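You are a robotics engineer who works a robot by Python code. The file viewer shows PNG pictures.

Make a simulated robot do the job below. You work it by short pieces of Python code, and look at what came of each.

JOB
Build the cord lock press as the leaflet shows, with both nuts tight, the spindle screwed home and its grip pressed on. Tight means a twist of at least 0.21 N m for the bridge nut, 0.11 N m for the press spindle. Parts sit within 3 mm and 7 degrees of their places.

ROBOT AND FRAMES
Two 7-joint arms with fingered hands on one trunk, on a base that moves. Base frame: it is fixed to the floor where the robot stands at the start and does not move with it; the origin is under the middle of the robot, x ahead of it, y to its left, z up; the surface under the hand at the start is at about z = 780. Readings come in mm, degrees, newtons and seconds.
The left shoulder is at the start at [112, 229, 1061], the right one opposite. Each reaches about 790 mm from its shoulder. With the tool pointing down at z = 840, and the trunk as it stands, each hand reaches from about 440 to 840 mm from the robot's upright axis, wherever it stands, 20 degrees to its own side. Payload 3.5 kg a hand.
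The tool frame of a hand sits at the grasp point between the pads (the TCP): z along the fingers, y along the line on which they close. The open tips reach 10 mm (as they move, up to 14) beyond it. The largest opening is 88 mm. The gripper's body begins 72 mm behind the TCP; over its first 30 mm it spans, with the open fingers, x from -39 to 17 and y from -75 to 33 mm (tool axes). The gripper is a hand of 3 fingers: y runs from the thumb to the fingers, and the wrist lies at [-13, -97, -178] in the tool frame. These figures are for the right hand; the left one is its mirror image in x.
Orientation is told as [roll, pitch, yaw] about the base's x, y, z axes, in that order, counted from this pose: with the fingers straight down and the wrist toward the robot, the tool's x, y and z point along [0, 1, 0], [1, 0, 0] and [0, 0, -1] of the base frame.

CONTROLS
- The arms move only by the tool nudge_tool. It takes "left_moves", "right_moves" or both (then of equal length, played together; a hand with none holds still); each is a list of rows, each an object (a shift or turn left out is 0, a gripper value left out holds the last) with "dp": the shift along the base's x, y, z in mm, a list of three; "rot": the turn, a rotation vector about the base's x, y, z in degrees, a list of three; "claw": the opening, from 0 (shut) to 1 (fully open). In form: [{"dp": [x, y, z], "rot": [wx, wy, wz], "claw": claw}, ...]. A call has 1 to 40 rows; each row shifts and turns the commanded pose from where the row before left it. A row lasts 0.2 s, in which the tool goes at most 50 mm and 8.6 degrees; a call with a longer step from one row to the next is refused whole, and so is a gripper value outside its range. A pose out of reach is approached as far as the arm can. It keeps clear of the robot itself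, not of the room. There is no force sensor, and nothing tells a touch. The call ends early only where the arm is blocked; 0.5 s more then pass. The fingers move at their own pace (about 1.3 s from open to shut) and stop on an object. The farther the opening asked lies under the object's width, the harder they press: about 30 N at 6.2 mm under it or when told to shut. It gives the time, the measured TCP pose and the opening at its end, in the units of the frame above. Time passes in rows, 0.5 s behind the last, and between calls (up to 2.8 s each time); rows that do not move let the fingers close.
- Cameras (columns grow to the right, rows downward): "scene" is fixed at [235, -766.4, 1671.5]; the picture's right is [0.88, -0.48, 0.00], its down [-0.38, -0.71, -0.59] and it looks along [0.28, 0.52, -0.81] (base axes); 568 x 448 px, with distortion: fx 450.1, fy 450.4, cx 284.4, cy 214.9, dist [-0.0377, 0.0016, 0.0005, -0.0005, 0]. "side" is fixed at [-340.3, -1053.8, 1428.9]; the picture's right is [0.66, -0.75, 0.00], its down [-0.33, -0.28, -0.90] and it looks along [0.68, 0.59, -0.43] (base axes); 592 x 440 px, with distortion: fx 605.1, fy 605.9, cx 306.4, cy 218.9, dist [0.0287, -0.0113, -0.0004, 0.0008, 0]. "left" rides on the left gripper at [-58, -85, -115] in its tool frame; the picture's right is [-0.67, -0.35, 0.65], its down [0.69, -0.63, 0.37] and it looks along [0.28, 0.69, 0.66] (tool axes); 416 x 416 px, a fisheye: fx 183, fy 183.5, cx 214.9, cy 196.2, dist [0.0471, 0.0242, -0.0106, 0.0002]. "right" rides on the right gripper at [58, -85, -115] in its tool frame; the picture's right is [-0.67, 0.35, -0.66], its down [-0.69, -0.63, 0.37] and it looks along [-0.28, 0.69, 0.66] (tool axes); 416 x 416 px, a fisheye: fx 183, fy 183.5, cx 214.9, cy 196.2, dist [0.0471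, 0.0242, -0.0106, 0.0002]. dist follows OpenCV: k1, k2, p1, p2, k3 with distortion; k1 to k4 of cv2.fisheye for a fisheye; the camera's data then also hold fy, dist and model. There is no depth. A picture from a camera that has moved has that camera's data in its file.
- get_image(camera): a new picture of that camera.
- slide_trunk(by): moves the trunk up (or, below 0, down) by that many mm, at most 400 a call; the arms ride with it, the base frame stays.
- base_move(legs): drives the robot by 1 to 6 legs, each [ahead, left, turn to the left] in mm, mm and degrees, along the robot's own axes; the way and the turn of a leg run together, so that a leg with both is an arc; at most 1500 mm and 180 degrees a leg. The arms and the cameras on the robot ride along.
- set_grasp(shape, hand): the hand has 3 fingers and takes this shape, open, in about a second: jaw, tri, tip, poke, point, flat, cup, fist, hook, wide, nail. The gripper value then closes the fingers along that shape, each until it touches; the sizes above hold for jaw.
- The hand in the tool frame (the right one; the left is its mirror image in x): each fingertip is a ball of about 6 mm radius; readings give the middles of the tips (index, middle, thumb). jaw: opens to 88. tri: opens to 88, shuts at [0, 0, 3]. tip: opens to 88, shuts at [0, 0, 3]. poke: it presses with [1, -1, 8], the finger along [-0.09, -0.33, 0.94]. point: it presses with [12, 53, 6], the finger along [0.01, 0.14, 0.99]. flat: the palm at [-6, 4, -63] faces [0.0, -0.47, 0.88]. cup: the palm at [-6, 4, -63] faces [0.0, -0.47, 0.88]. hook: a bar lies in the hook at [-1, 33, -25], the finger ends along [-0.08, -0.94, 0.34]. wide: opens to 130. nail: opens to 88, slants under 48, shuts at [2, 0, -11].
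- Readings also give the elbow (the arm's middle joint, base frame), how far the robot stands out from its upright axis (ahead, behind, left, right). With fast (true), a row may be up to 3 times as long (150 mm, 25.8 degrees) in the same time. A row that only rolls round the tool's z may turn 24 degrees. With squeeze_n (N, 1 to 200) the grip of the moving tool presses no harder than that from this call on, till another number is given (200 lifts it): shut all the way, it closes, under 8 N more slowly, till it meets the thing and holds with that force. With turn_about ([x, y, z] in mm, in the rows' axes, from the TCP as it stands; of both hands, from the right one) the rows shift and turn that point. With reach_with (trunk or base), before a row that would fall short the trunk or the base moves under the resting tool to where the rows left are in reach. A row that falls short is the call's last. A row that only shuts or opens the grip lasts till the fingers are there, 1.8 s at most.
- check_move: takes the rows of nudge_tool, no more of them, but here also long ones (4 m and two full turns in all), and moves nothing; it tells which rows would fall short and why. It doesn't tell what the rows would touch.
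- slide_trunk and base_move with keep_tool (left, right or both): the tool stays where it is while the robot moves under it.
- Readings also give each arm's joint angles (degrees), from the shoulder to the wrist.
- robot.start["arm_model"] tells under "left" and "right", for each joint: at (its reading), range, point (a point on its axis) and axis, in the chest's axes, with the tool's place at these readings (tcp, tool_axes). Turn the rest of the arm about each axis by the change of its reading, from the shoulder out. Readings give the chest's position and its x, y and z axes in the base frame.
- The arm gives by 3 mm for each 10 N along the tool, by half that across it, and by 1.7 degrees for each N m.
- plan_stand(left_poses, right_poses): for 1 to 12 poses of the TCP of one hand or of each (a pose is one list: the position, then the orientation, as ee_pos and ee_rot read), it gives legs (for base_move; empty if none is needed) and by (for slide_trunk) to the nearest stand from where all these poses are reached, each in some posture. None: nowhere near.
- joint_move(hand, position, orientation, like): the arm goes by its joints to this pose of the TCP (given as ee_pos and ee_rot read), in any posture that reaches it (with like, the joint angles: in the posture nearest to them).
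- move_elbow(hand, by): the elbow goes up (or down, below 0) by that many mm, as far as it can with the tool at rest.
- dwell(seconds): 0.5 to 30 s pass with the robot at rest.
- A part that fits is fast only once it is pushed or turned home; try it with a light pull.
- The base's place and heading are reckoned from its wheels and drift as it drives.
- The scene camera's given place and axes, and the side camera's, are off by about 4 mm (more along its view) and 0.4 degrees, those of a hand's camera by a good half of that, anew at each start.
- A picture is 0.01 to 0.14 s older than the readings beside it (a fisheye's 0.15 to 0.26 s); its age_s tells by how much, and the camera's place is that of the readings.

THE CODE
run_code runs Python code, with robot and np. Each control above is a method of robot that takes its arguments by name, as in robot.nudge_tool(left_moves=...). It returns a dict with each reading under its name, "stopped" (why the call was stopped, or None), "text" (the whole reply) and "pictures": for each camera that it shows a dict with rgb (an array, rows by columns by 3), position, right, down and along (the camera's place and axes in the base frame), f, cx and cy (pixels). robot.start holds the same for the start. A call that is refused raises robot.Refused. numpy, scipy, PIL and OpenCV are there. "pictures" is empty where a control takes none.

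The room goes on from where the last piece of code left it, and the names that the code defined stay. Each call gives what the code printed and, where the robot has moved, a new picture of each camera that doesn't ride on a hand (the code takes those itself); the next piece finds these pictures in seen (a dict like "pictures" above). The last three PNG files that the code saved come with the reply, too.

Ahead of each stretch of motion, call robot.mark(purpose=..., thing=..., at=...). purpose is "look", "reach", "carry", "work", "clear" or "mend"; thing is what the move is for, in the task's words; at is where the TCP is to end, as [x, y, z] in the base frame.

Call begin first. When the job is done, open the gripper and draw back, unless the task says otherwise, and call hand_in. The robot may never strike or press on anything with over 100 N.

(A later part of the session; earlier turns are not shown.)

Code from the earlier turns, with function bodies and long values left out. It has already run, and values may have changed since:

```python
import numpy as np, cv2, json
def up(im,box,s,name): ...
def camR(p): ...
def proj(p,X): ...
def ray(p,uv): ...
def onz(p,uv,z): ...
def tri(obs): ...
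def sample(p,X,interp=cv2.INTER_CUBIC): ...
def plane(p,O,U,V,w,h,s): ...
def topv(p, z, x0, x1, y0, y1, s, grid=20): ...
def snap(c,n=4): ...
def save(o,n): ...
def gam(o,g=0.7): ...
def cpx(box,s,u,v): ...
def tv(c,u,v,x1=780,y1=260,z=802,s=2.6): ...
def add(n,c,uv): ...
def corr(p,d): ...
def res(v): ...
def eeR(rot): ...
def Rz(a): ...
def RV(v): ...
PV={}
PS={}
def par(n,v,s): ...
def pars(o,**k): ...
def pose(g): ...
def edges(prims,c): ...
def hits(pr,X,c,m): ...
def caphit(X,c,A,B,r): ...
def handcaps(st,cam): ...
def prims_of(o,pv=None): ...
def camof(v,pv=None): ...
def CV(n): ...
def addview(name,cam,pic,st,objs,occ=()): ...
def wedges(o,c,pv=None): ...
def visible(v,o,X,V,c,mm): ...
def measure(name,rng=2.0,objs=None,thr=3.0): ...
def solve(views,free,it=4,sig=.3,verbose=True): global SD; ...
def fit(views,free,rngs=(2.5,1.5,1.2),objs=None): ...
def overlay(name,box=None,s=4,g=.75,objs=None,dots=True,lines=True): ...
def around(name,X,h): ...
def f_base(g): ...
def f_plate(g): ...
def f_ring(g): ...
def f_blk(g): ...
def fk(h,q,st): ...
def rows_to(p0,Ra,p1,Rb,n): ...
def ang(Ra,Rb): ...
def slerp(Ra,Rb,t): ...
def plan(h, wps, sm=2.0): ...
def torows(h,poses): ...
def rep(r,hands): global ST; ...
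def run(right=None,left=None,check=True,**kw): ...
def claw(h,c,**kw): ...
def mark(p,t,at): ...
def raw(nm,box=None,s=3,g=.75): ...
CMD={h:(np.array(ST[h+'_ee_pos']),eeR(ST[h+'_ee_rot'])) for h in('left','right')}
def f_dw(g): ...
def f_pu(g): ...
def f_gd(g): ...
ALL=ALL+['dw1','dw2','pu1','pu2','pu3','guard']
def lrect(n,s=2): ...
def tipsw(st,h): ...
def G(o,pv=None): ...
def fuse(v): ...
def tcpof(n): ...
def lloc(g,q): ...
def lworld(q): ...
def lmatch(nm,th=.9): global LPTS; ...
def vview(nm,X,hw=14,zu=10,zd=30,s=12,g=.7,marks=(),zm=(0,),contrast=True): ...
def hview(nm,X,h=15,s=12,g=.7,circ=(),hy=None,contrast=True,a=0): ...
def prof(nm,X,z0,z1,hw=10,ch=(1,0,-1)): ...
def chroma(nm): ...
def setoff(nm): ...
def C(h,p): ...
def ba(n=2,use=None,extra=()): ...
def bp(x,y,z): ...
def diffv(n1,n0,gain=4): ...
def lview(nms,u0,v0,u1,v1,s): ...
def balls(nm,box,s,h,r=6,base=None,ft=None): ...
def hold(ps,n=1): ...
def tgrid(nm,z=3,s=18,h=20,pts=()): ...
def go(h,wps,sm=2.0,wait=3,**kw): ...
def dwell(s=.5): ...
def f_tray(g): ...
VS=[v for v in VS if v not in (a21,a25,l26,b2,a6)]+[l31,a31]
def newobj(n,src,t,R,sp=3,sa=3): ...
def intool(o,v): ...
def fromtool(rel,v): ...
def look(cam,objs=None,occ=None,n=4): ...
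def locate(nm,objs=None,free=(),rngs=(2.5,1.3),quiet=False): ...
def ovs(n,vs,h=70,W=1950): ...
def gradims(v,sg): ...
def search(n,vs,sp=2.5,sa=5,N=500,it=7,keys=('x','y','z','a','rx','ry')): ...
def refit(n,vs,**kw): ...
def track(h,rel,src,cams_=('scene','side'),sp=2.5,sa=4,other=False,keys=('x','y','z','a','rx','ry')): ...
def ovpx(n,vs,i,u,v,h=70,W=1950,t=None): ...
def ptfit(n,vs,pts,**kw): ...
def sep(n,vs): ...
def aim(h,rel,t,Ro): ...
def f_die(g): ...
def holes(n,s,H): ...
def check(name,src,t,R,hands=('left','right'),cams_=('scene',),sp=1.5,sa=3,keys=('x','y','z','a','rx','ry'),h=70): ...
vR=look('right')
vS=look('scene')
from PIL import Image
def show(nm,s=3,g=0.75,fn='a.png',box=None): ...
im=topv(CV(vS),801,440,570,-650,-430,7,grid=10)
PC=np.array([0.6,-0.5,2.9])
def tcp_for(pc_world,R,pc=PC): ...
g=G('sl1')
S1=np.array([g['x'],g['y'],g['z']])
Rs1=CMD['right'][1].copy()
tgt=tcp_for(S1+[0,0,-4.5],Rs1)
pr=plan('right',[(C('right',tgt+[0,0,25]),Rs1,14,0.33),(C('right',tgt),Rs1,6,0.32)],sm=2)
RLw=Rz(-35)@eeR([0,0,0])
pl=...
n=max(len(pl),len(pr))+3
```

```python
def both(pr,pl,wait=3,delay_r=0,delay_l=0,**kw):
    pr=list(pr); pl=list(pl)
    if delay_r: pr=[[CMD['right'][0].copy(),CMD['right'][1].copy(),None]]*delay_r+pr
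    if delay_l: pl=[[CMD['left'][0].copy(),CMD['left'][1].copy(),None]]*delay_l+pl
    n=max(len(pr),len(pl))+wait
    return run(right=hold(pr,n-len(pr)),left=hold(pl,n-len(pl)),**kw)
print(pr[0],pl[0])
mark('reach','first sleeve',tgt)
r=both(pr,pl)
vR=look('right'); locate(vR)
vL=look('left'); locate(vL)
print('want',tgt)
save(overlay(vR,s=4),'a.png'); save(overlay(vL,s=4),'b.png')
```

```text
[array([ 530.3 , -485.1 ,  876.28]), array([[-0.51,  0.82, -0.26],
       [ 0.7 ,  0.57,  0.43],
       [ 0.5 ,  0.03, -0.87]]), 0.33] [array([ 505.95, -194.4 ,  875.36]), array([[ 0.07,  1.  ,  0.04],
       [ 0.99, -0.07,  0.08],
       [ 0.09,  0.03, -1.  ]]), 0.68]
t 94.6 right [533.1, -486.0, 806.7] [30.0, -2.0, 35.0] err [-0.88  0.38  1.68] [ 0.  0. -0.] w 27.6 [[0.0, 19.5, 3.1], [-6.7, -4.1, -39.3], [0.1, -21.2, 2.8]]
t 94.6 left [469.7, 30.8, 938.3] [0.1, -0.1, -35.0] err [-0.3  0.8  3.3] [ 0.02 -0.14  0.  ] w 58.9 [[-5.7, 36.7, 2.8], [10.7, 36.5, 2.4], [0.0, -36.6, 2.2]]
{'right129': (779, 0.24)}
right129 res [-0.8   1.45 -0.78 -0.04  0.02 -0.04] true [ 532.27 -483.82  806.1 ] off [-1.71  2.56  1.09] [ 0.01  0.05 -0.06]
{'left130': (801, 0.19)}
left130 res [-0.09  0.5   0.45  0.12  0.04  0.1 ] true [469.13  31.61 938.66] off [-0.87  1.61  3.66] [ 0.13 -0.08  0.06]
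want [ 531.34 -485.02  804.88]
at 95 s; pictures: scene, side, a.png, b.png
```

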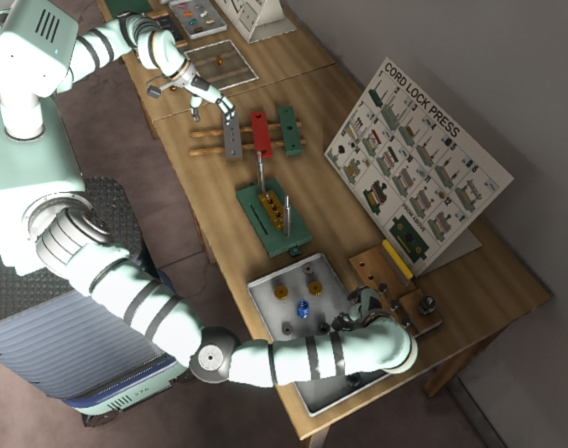

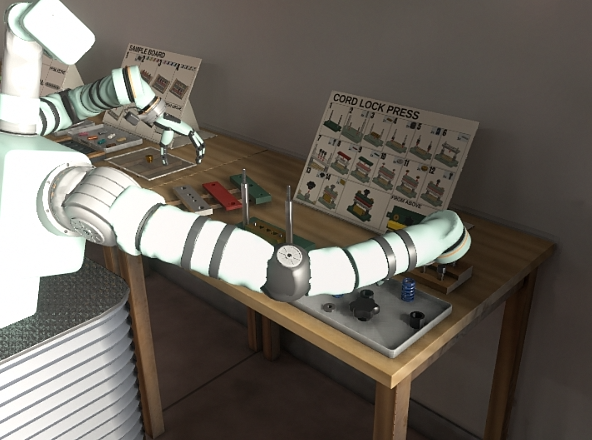

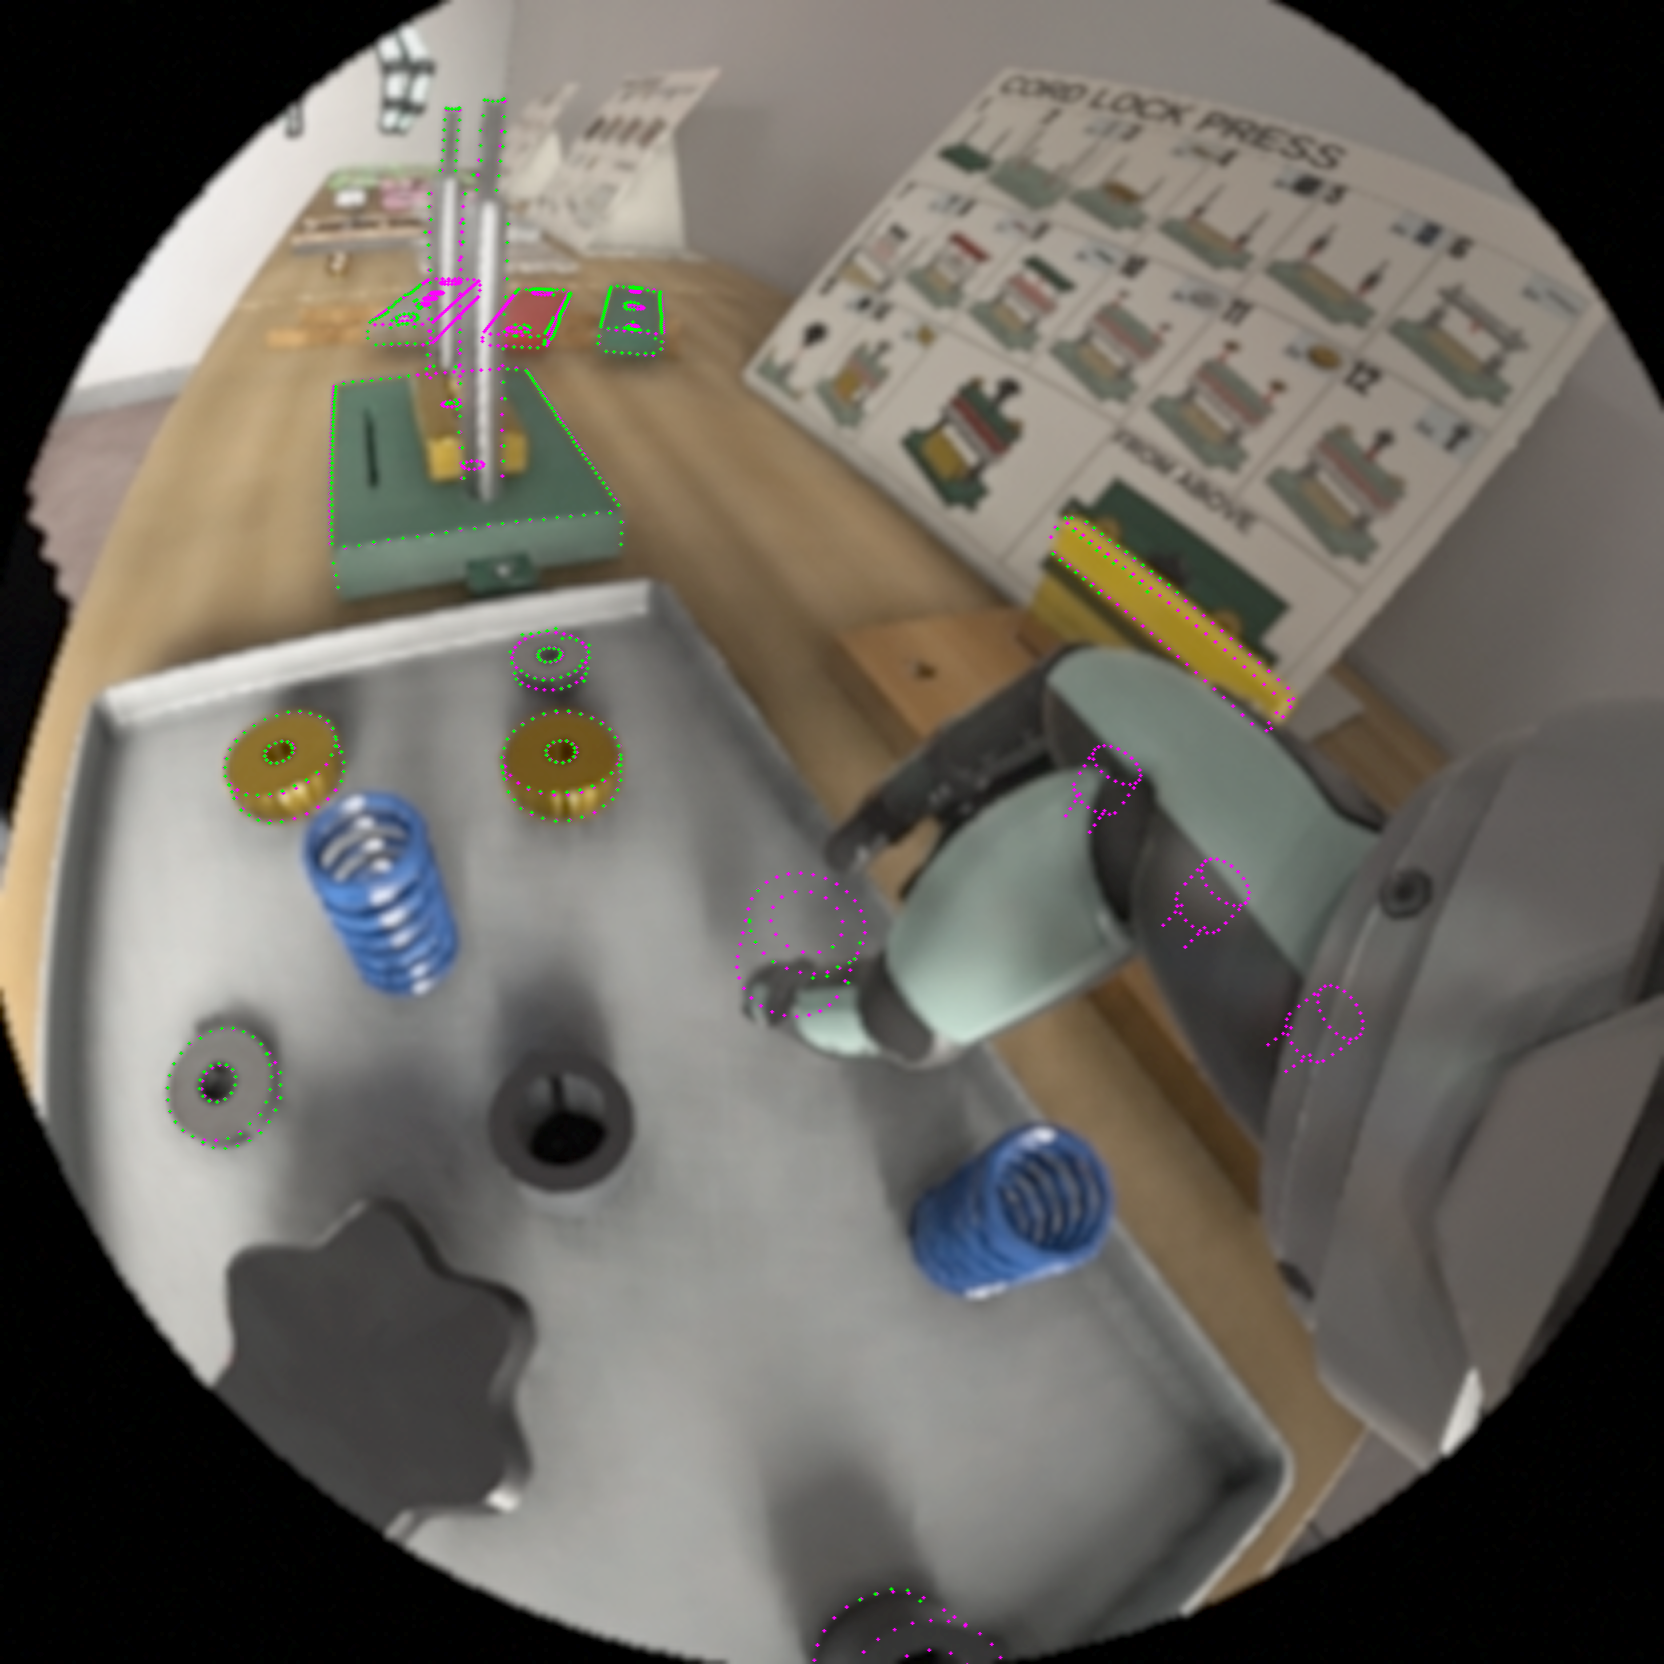

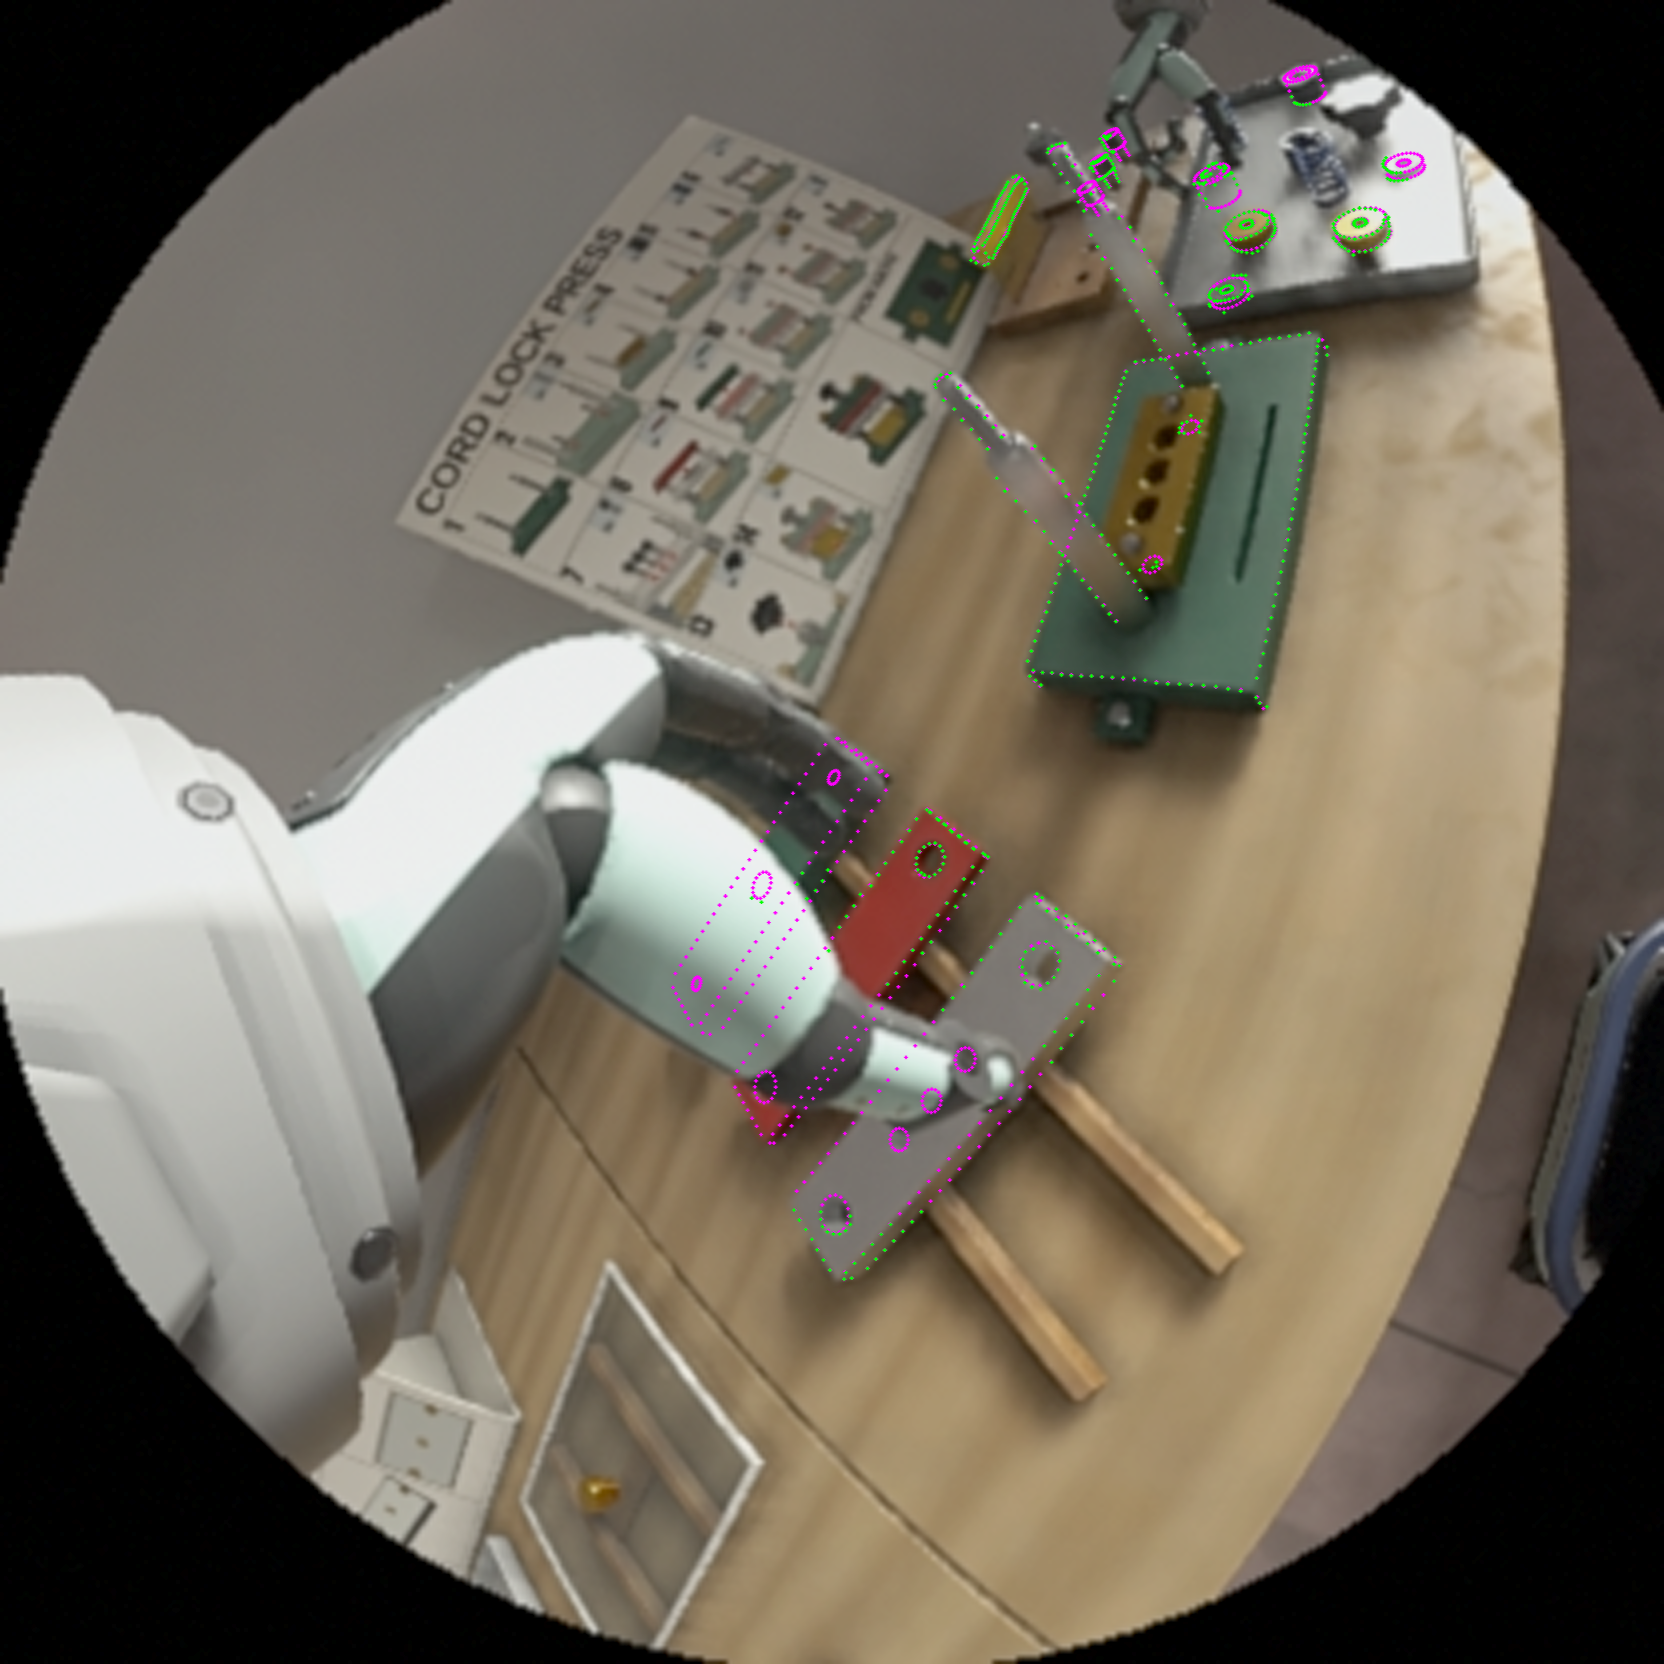

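```python
vS=look('scene'); vD=look('side')
print(onz(CV(vR),np.array([562/4,1122/4]),807.2))
print(CV(vR)['position'] if 'position' in CV(vR) else CV(vR).keys())
save(topv(CV(vR),801,370,570,-650,-340,6,grid=10),'a.png')
save(raw(vS,box=(240,240,440,420),s=8),'b.png')
save(raw(vD,box=(290,230,480,370),s=9),'c.png')
print(r['text'])
```

```text
[ 467.85 -501.88  807.2 ]
[ 462.53 -544.24  935.68]
t: 94.6
left_ee_pos: [469.7, 30.8, 938.3]
left_ee_rot: [0.1, -0.1, -35.0]
left_grip_width: 58.9
left_shape: jaw
left_fingertips: [[-5.7, 36.7, 2.8], [10.7, 36.5, 2.4], [0.0, -36.6, 2.2]]
left_joint angles: [89.3, 49.9, -46.6, 126.5, 100.4, -108.0, 89.7]
left_elbow: [391.1, 369.3, 1019.8]
right_ee_pos: [533.1, -486.0, 806.7]
right_ee_rot: [30.0, -2.0, 35.0]
right_grip_width: 27.6
right_shape: tip
right_fingertips: [[0.0, 19.5, 3.1], [-6.7, -4.1, -39.3], [0.1, -21.2, 2.8]]
right_joint angles: [45.1, 69.2, -7.4, 50.2, 147.9, -111.7, -7.8]
right_elbow: [244.4, -497.9, 950.7]
left joints allow a turn about the tool's z of: [110.0, -110.0]
right joints allow a turn about the tool's z of: [160.0, -20.0]
trunk travel left (down, up): [-125.0, 330.0]
robot x, y, heading: [-2.1, 2.6, -0.4]
stands out: [590.0, 238.0, 436.0, 675.0]
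chest position: [59.5, -1.0, 1038.2]
chest axes: [[0.9578, 0.0004, -0.2874], [0.0, 1.0, 0.0014], [0.2874, -0.0013, 0.9578]]
at 95 s; pictures: a.png, b.png, c.png
```

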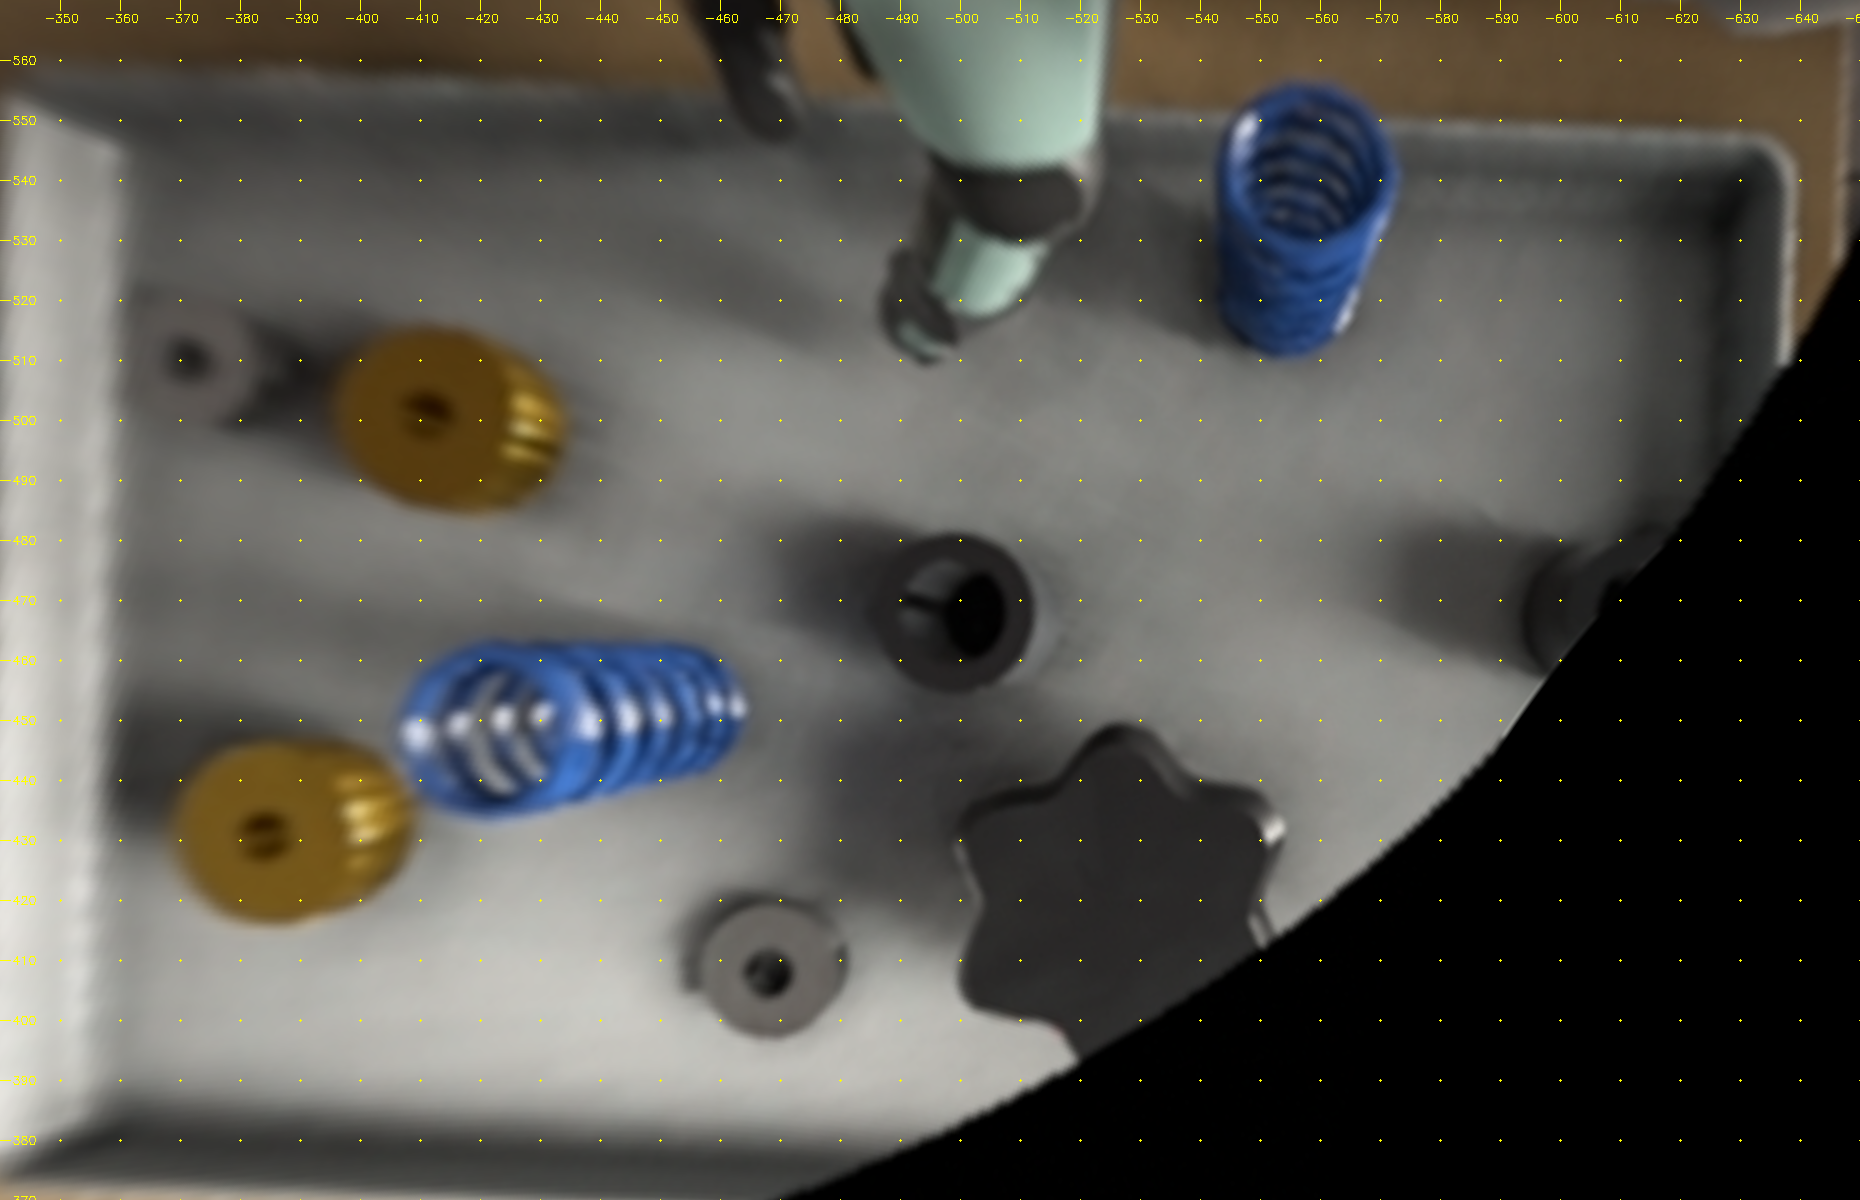

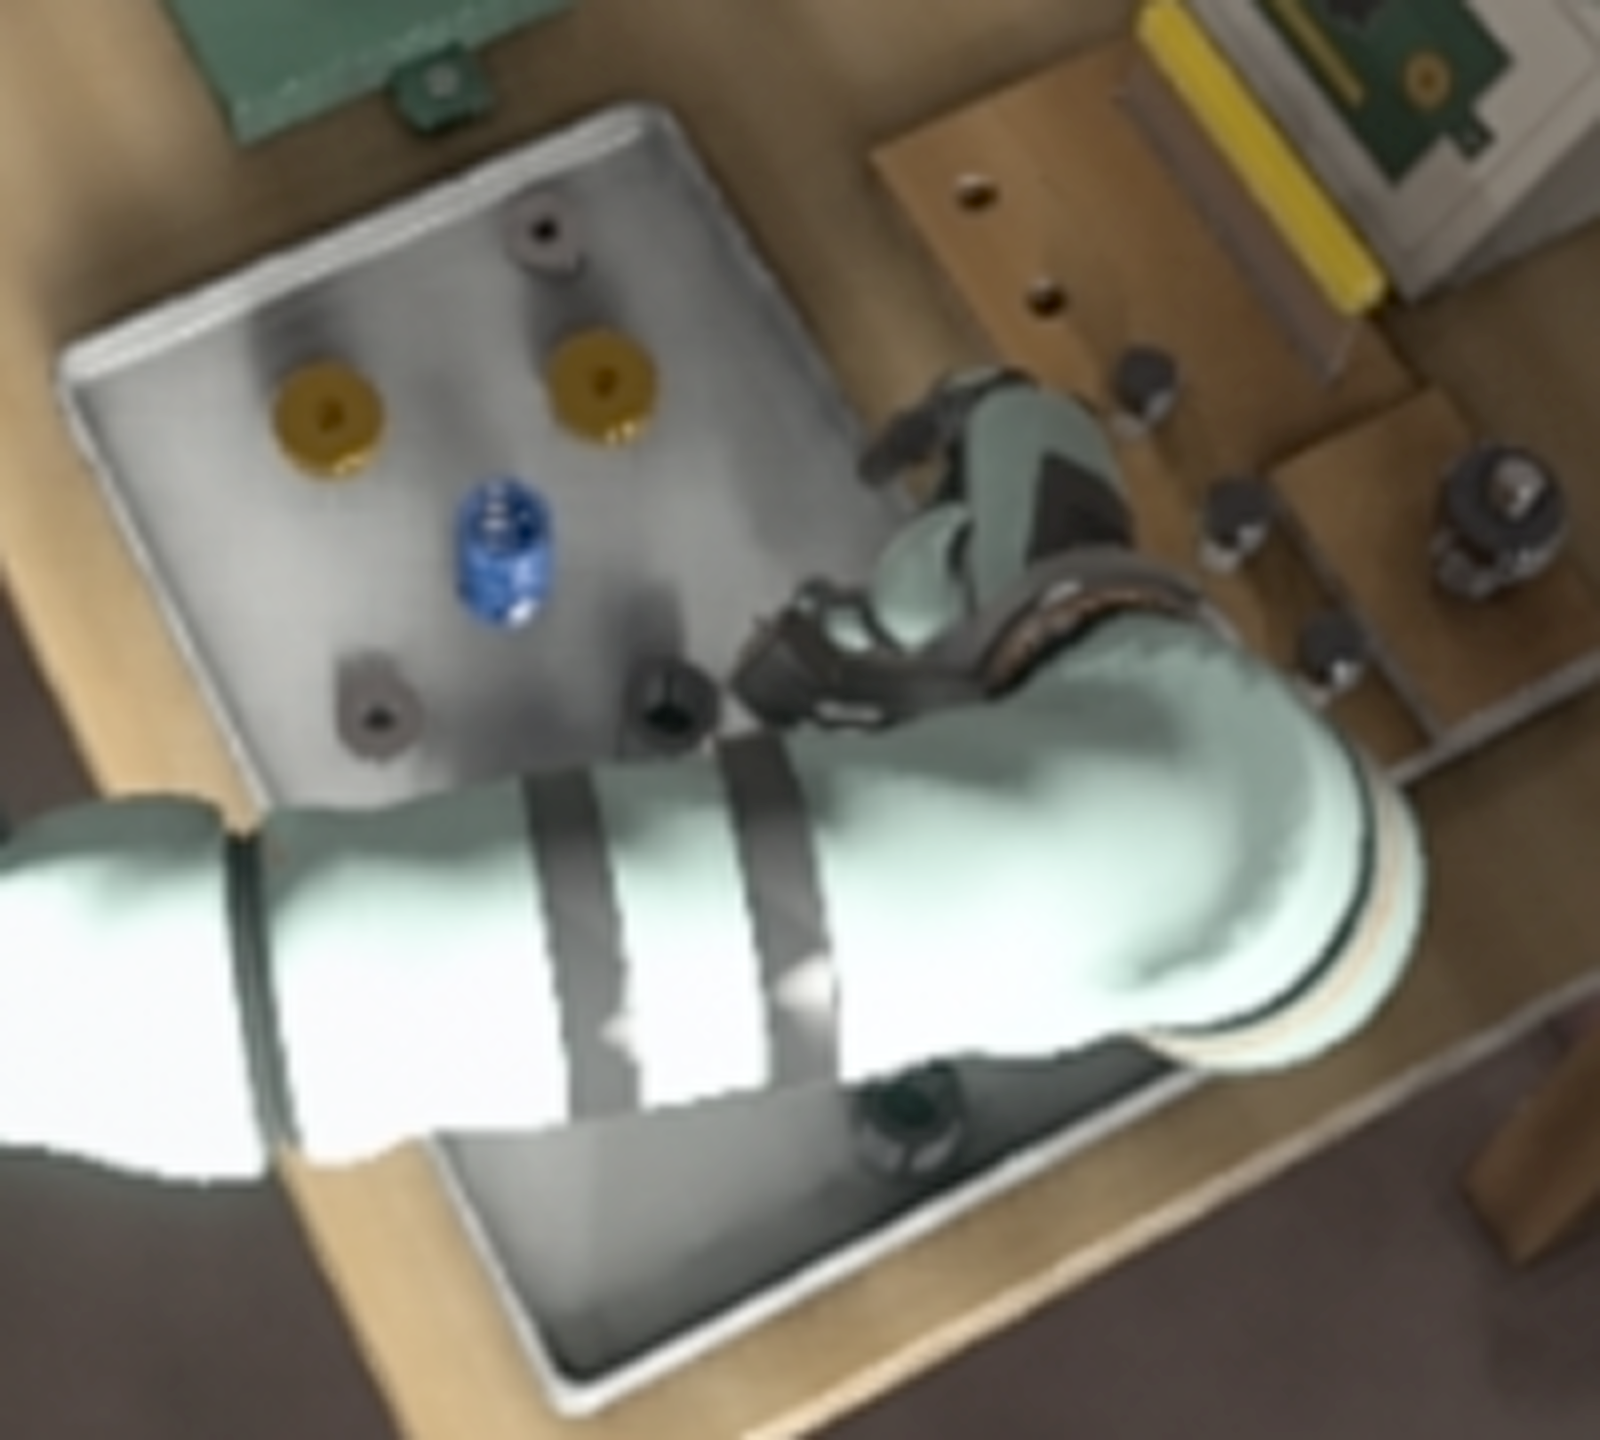

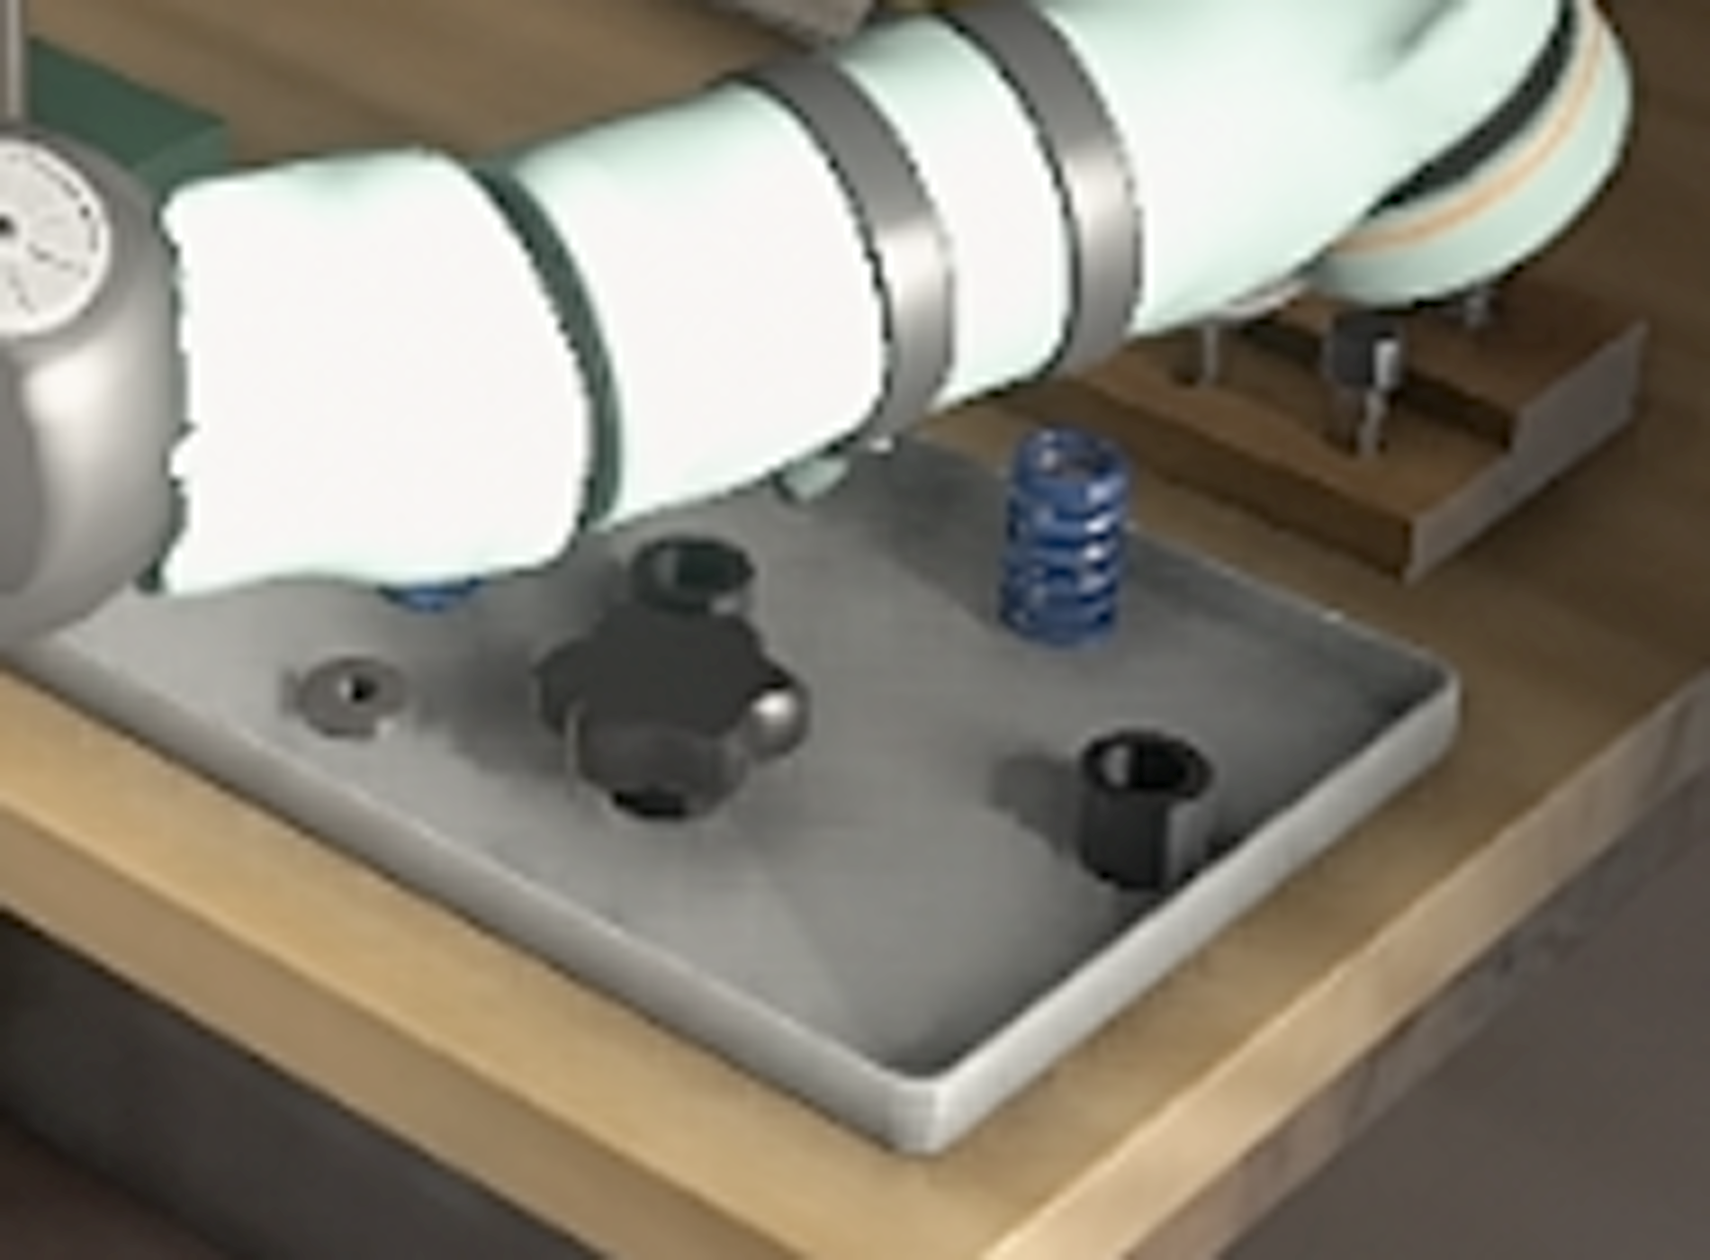

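```python
PV['sl1.x']=467.9; PV['sl1.y']=-501.9
print({k:v for k,v in PS.items() if k.startswith('sl1') or k.startswith('sp1')})
vR=look('right'); locate(vR,free=['sl1']) if False else None
try:
    locate(vR,free=['sl1.x','sl1.y'])
except Exception as e: print('E',e)
print(G('sl1'))
ims=[hview(v,np.array([424,-526,813.]),h=45,s=7) for v in ['right125',vR,'right5']]
def hcat(ims):
    ims=[np.array(i) for i in ims]; H=max(i.shape[0] for i in ims)
    return Image.fromarray(np.concatenate([np.pad(i,((0,H-i.shape[0]),(0,0),(0,0))) for i in ims],1).astype(np.uint8))
save(hcat(ims),'a.png')
save(overlay(vR,box=(90,230,190,330),s=10),'b.png')
```

```text
{'sl1.x': 5.0, 'sl1.y': 5.0, 'sl1.z': 5.0, 'sp1.x': 5.0, 'sp1.y': 5.0, 'sp1.z': 5.0}
{'right133': (819, 0.24)}
right133 res [-0.79  1.45 -0.77 -0.04  0.03 -0.04] true [ 532.29 -483.82  806.12] off [-1.69  2.56  1.1 ] [ 0.01  0.05 -0.06]
{'x': np.float64(467.7278381131132), 'y': np.float64(-501.0288657189473), 'z': np.float64(807.1483306735653)}
at 95 s; pictures: a.png, b.png
```

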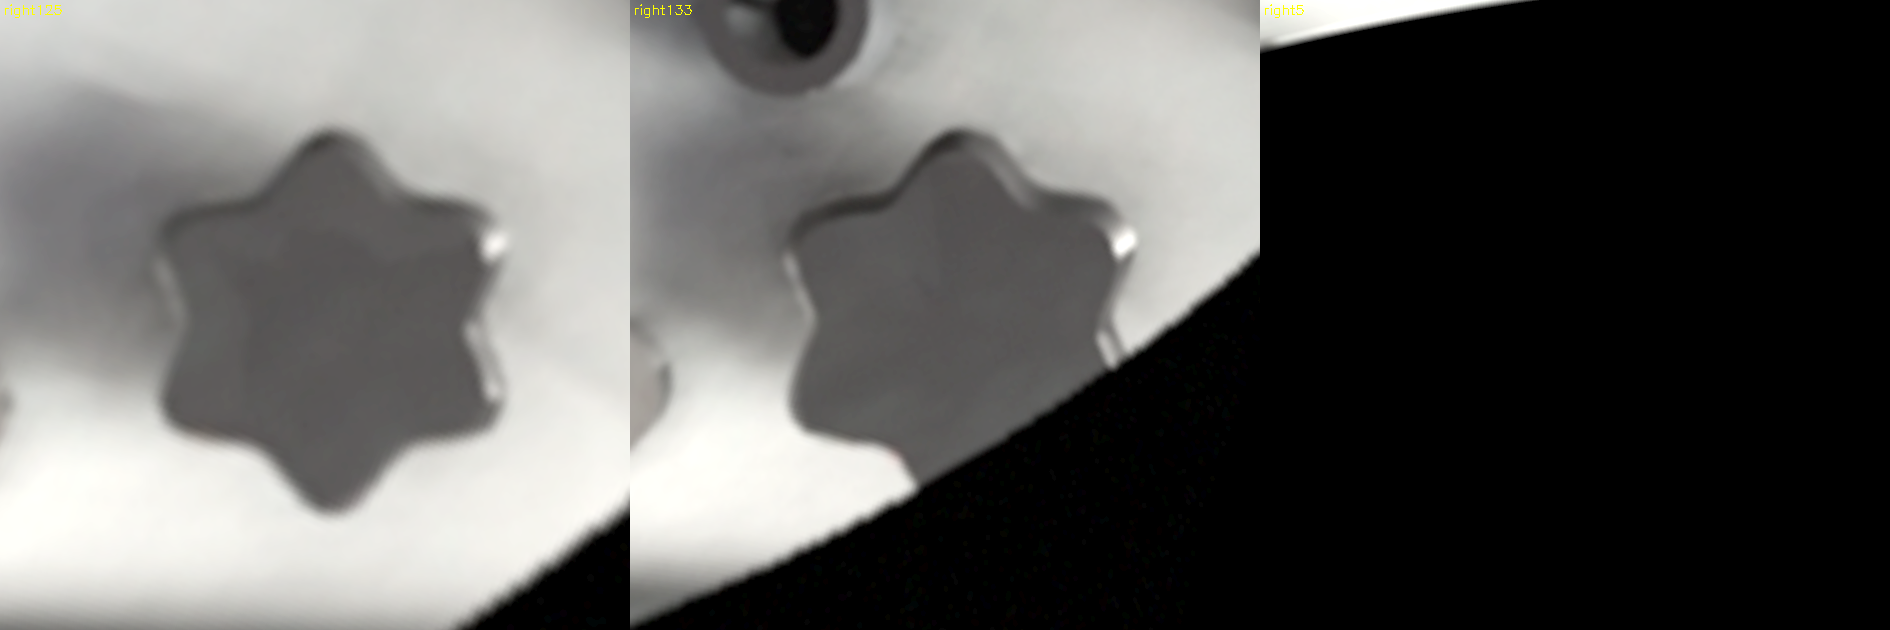

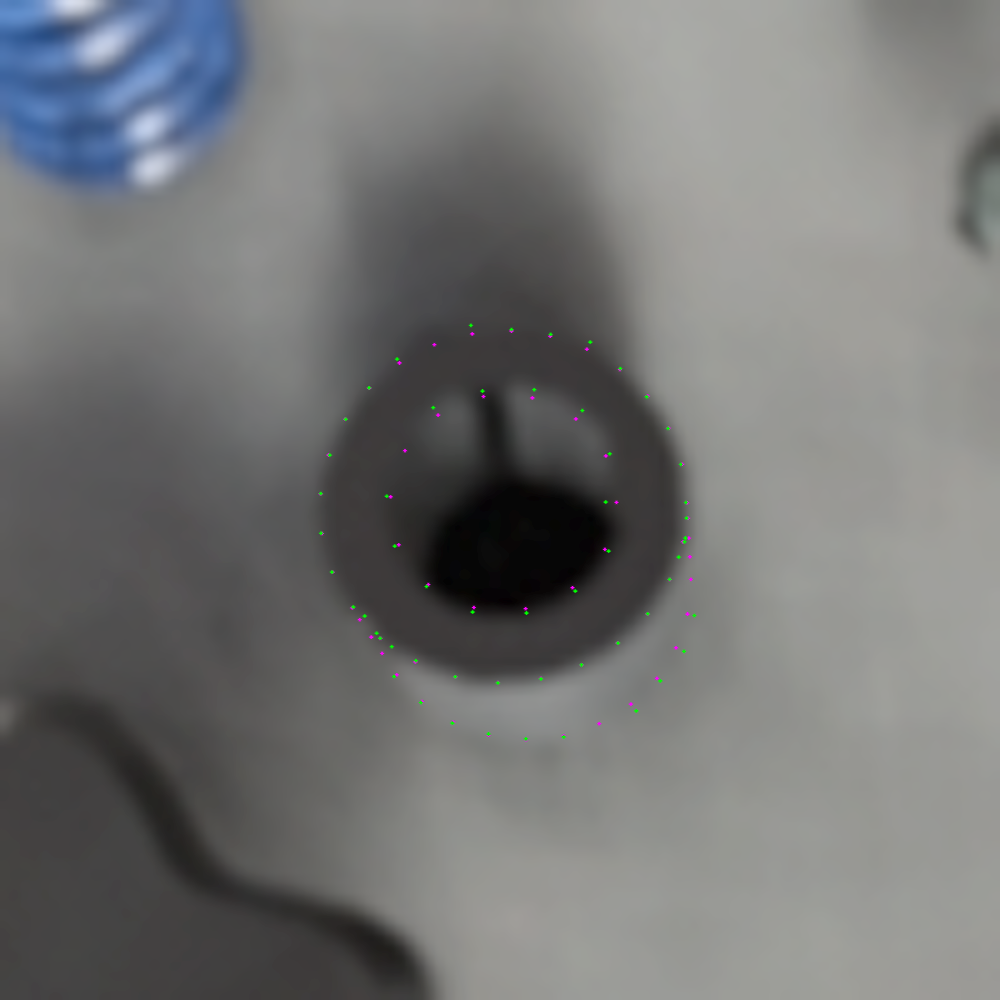

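```python
def Rr(yaw,roll=30,pitch=-1): return Rz(yaw)@RV([0,pitch,0])@eeR([roll,0,0])
g=G('sl1'); S1=np.array([g['x'],g['y'],g['z']])
Rs=Rr(-33)
tgt=tcp_for(S1+[0,0,-5],Rs); print(tgt)
mark('mend','first sleeve',tgt)
p0=CMD['right'][0]
r=go('right',[(p0+[-4,-2,26],Rr(28),12,0.32),(C('right',tgt+[10,3,34]),Rr(-25),14,0.47),(C('right',tgt+[0,0,20]),Rs,8,0.47)])
vR=look('right'); locate(vR)
print('want',tgt+[0,0,20])
save(overlay(vR,s=4),'a.png')
```

```text
[ 467.04 -502.93  804.37]
t 98.1 right [467.1, -505.7, 824.5] [30.0, -0.9, -33.0] err [-1.64 -0.21  1.24] [ 0.05  0.08 -0.  ] w 39.4 [[0.2, 26.1, 3.8], [-6.7, -4.1, -39.3], [-0.7, -27.0, 2.9]]
{'right134': (458, 0.28)}
right134 res [ 0.4   2.04 -0.03  0.1   0.22  0.1 ] true [ 467.78 -503.04  824.47] off [-0.95  2.45  1.21] [0.22 0.23 0.08]
want [ 467.04 -502.93  824.37]
at 98 s; pictures: scene, side, a.png
```

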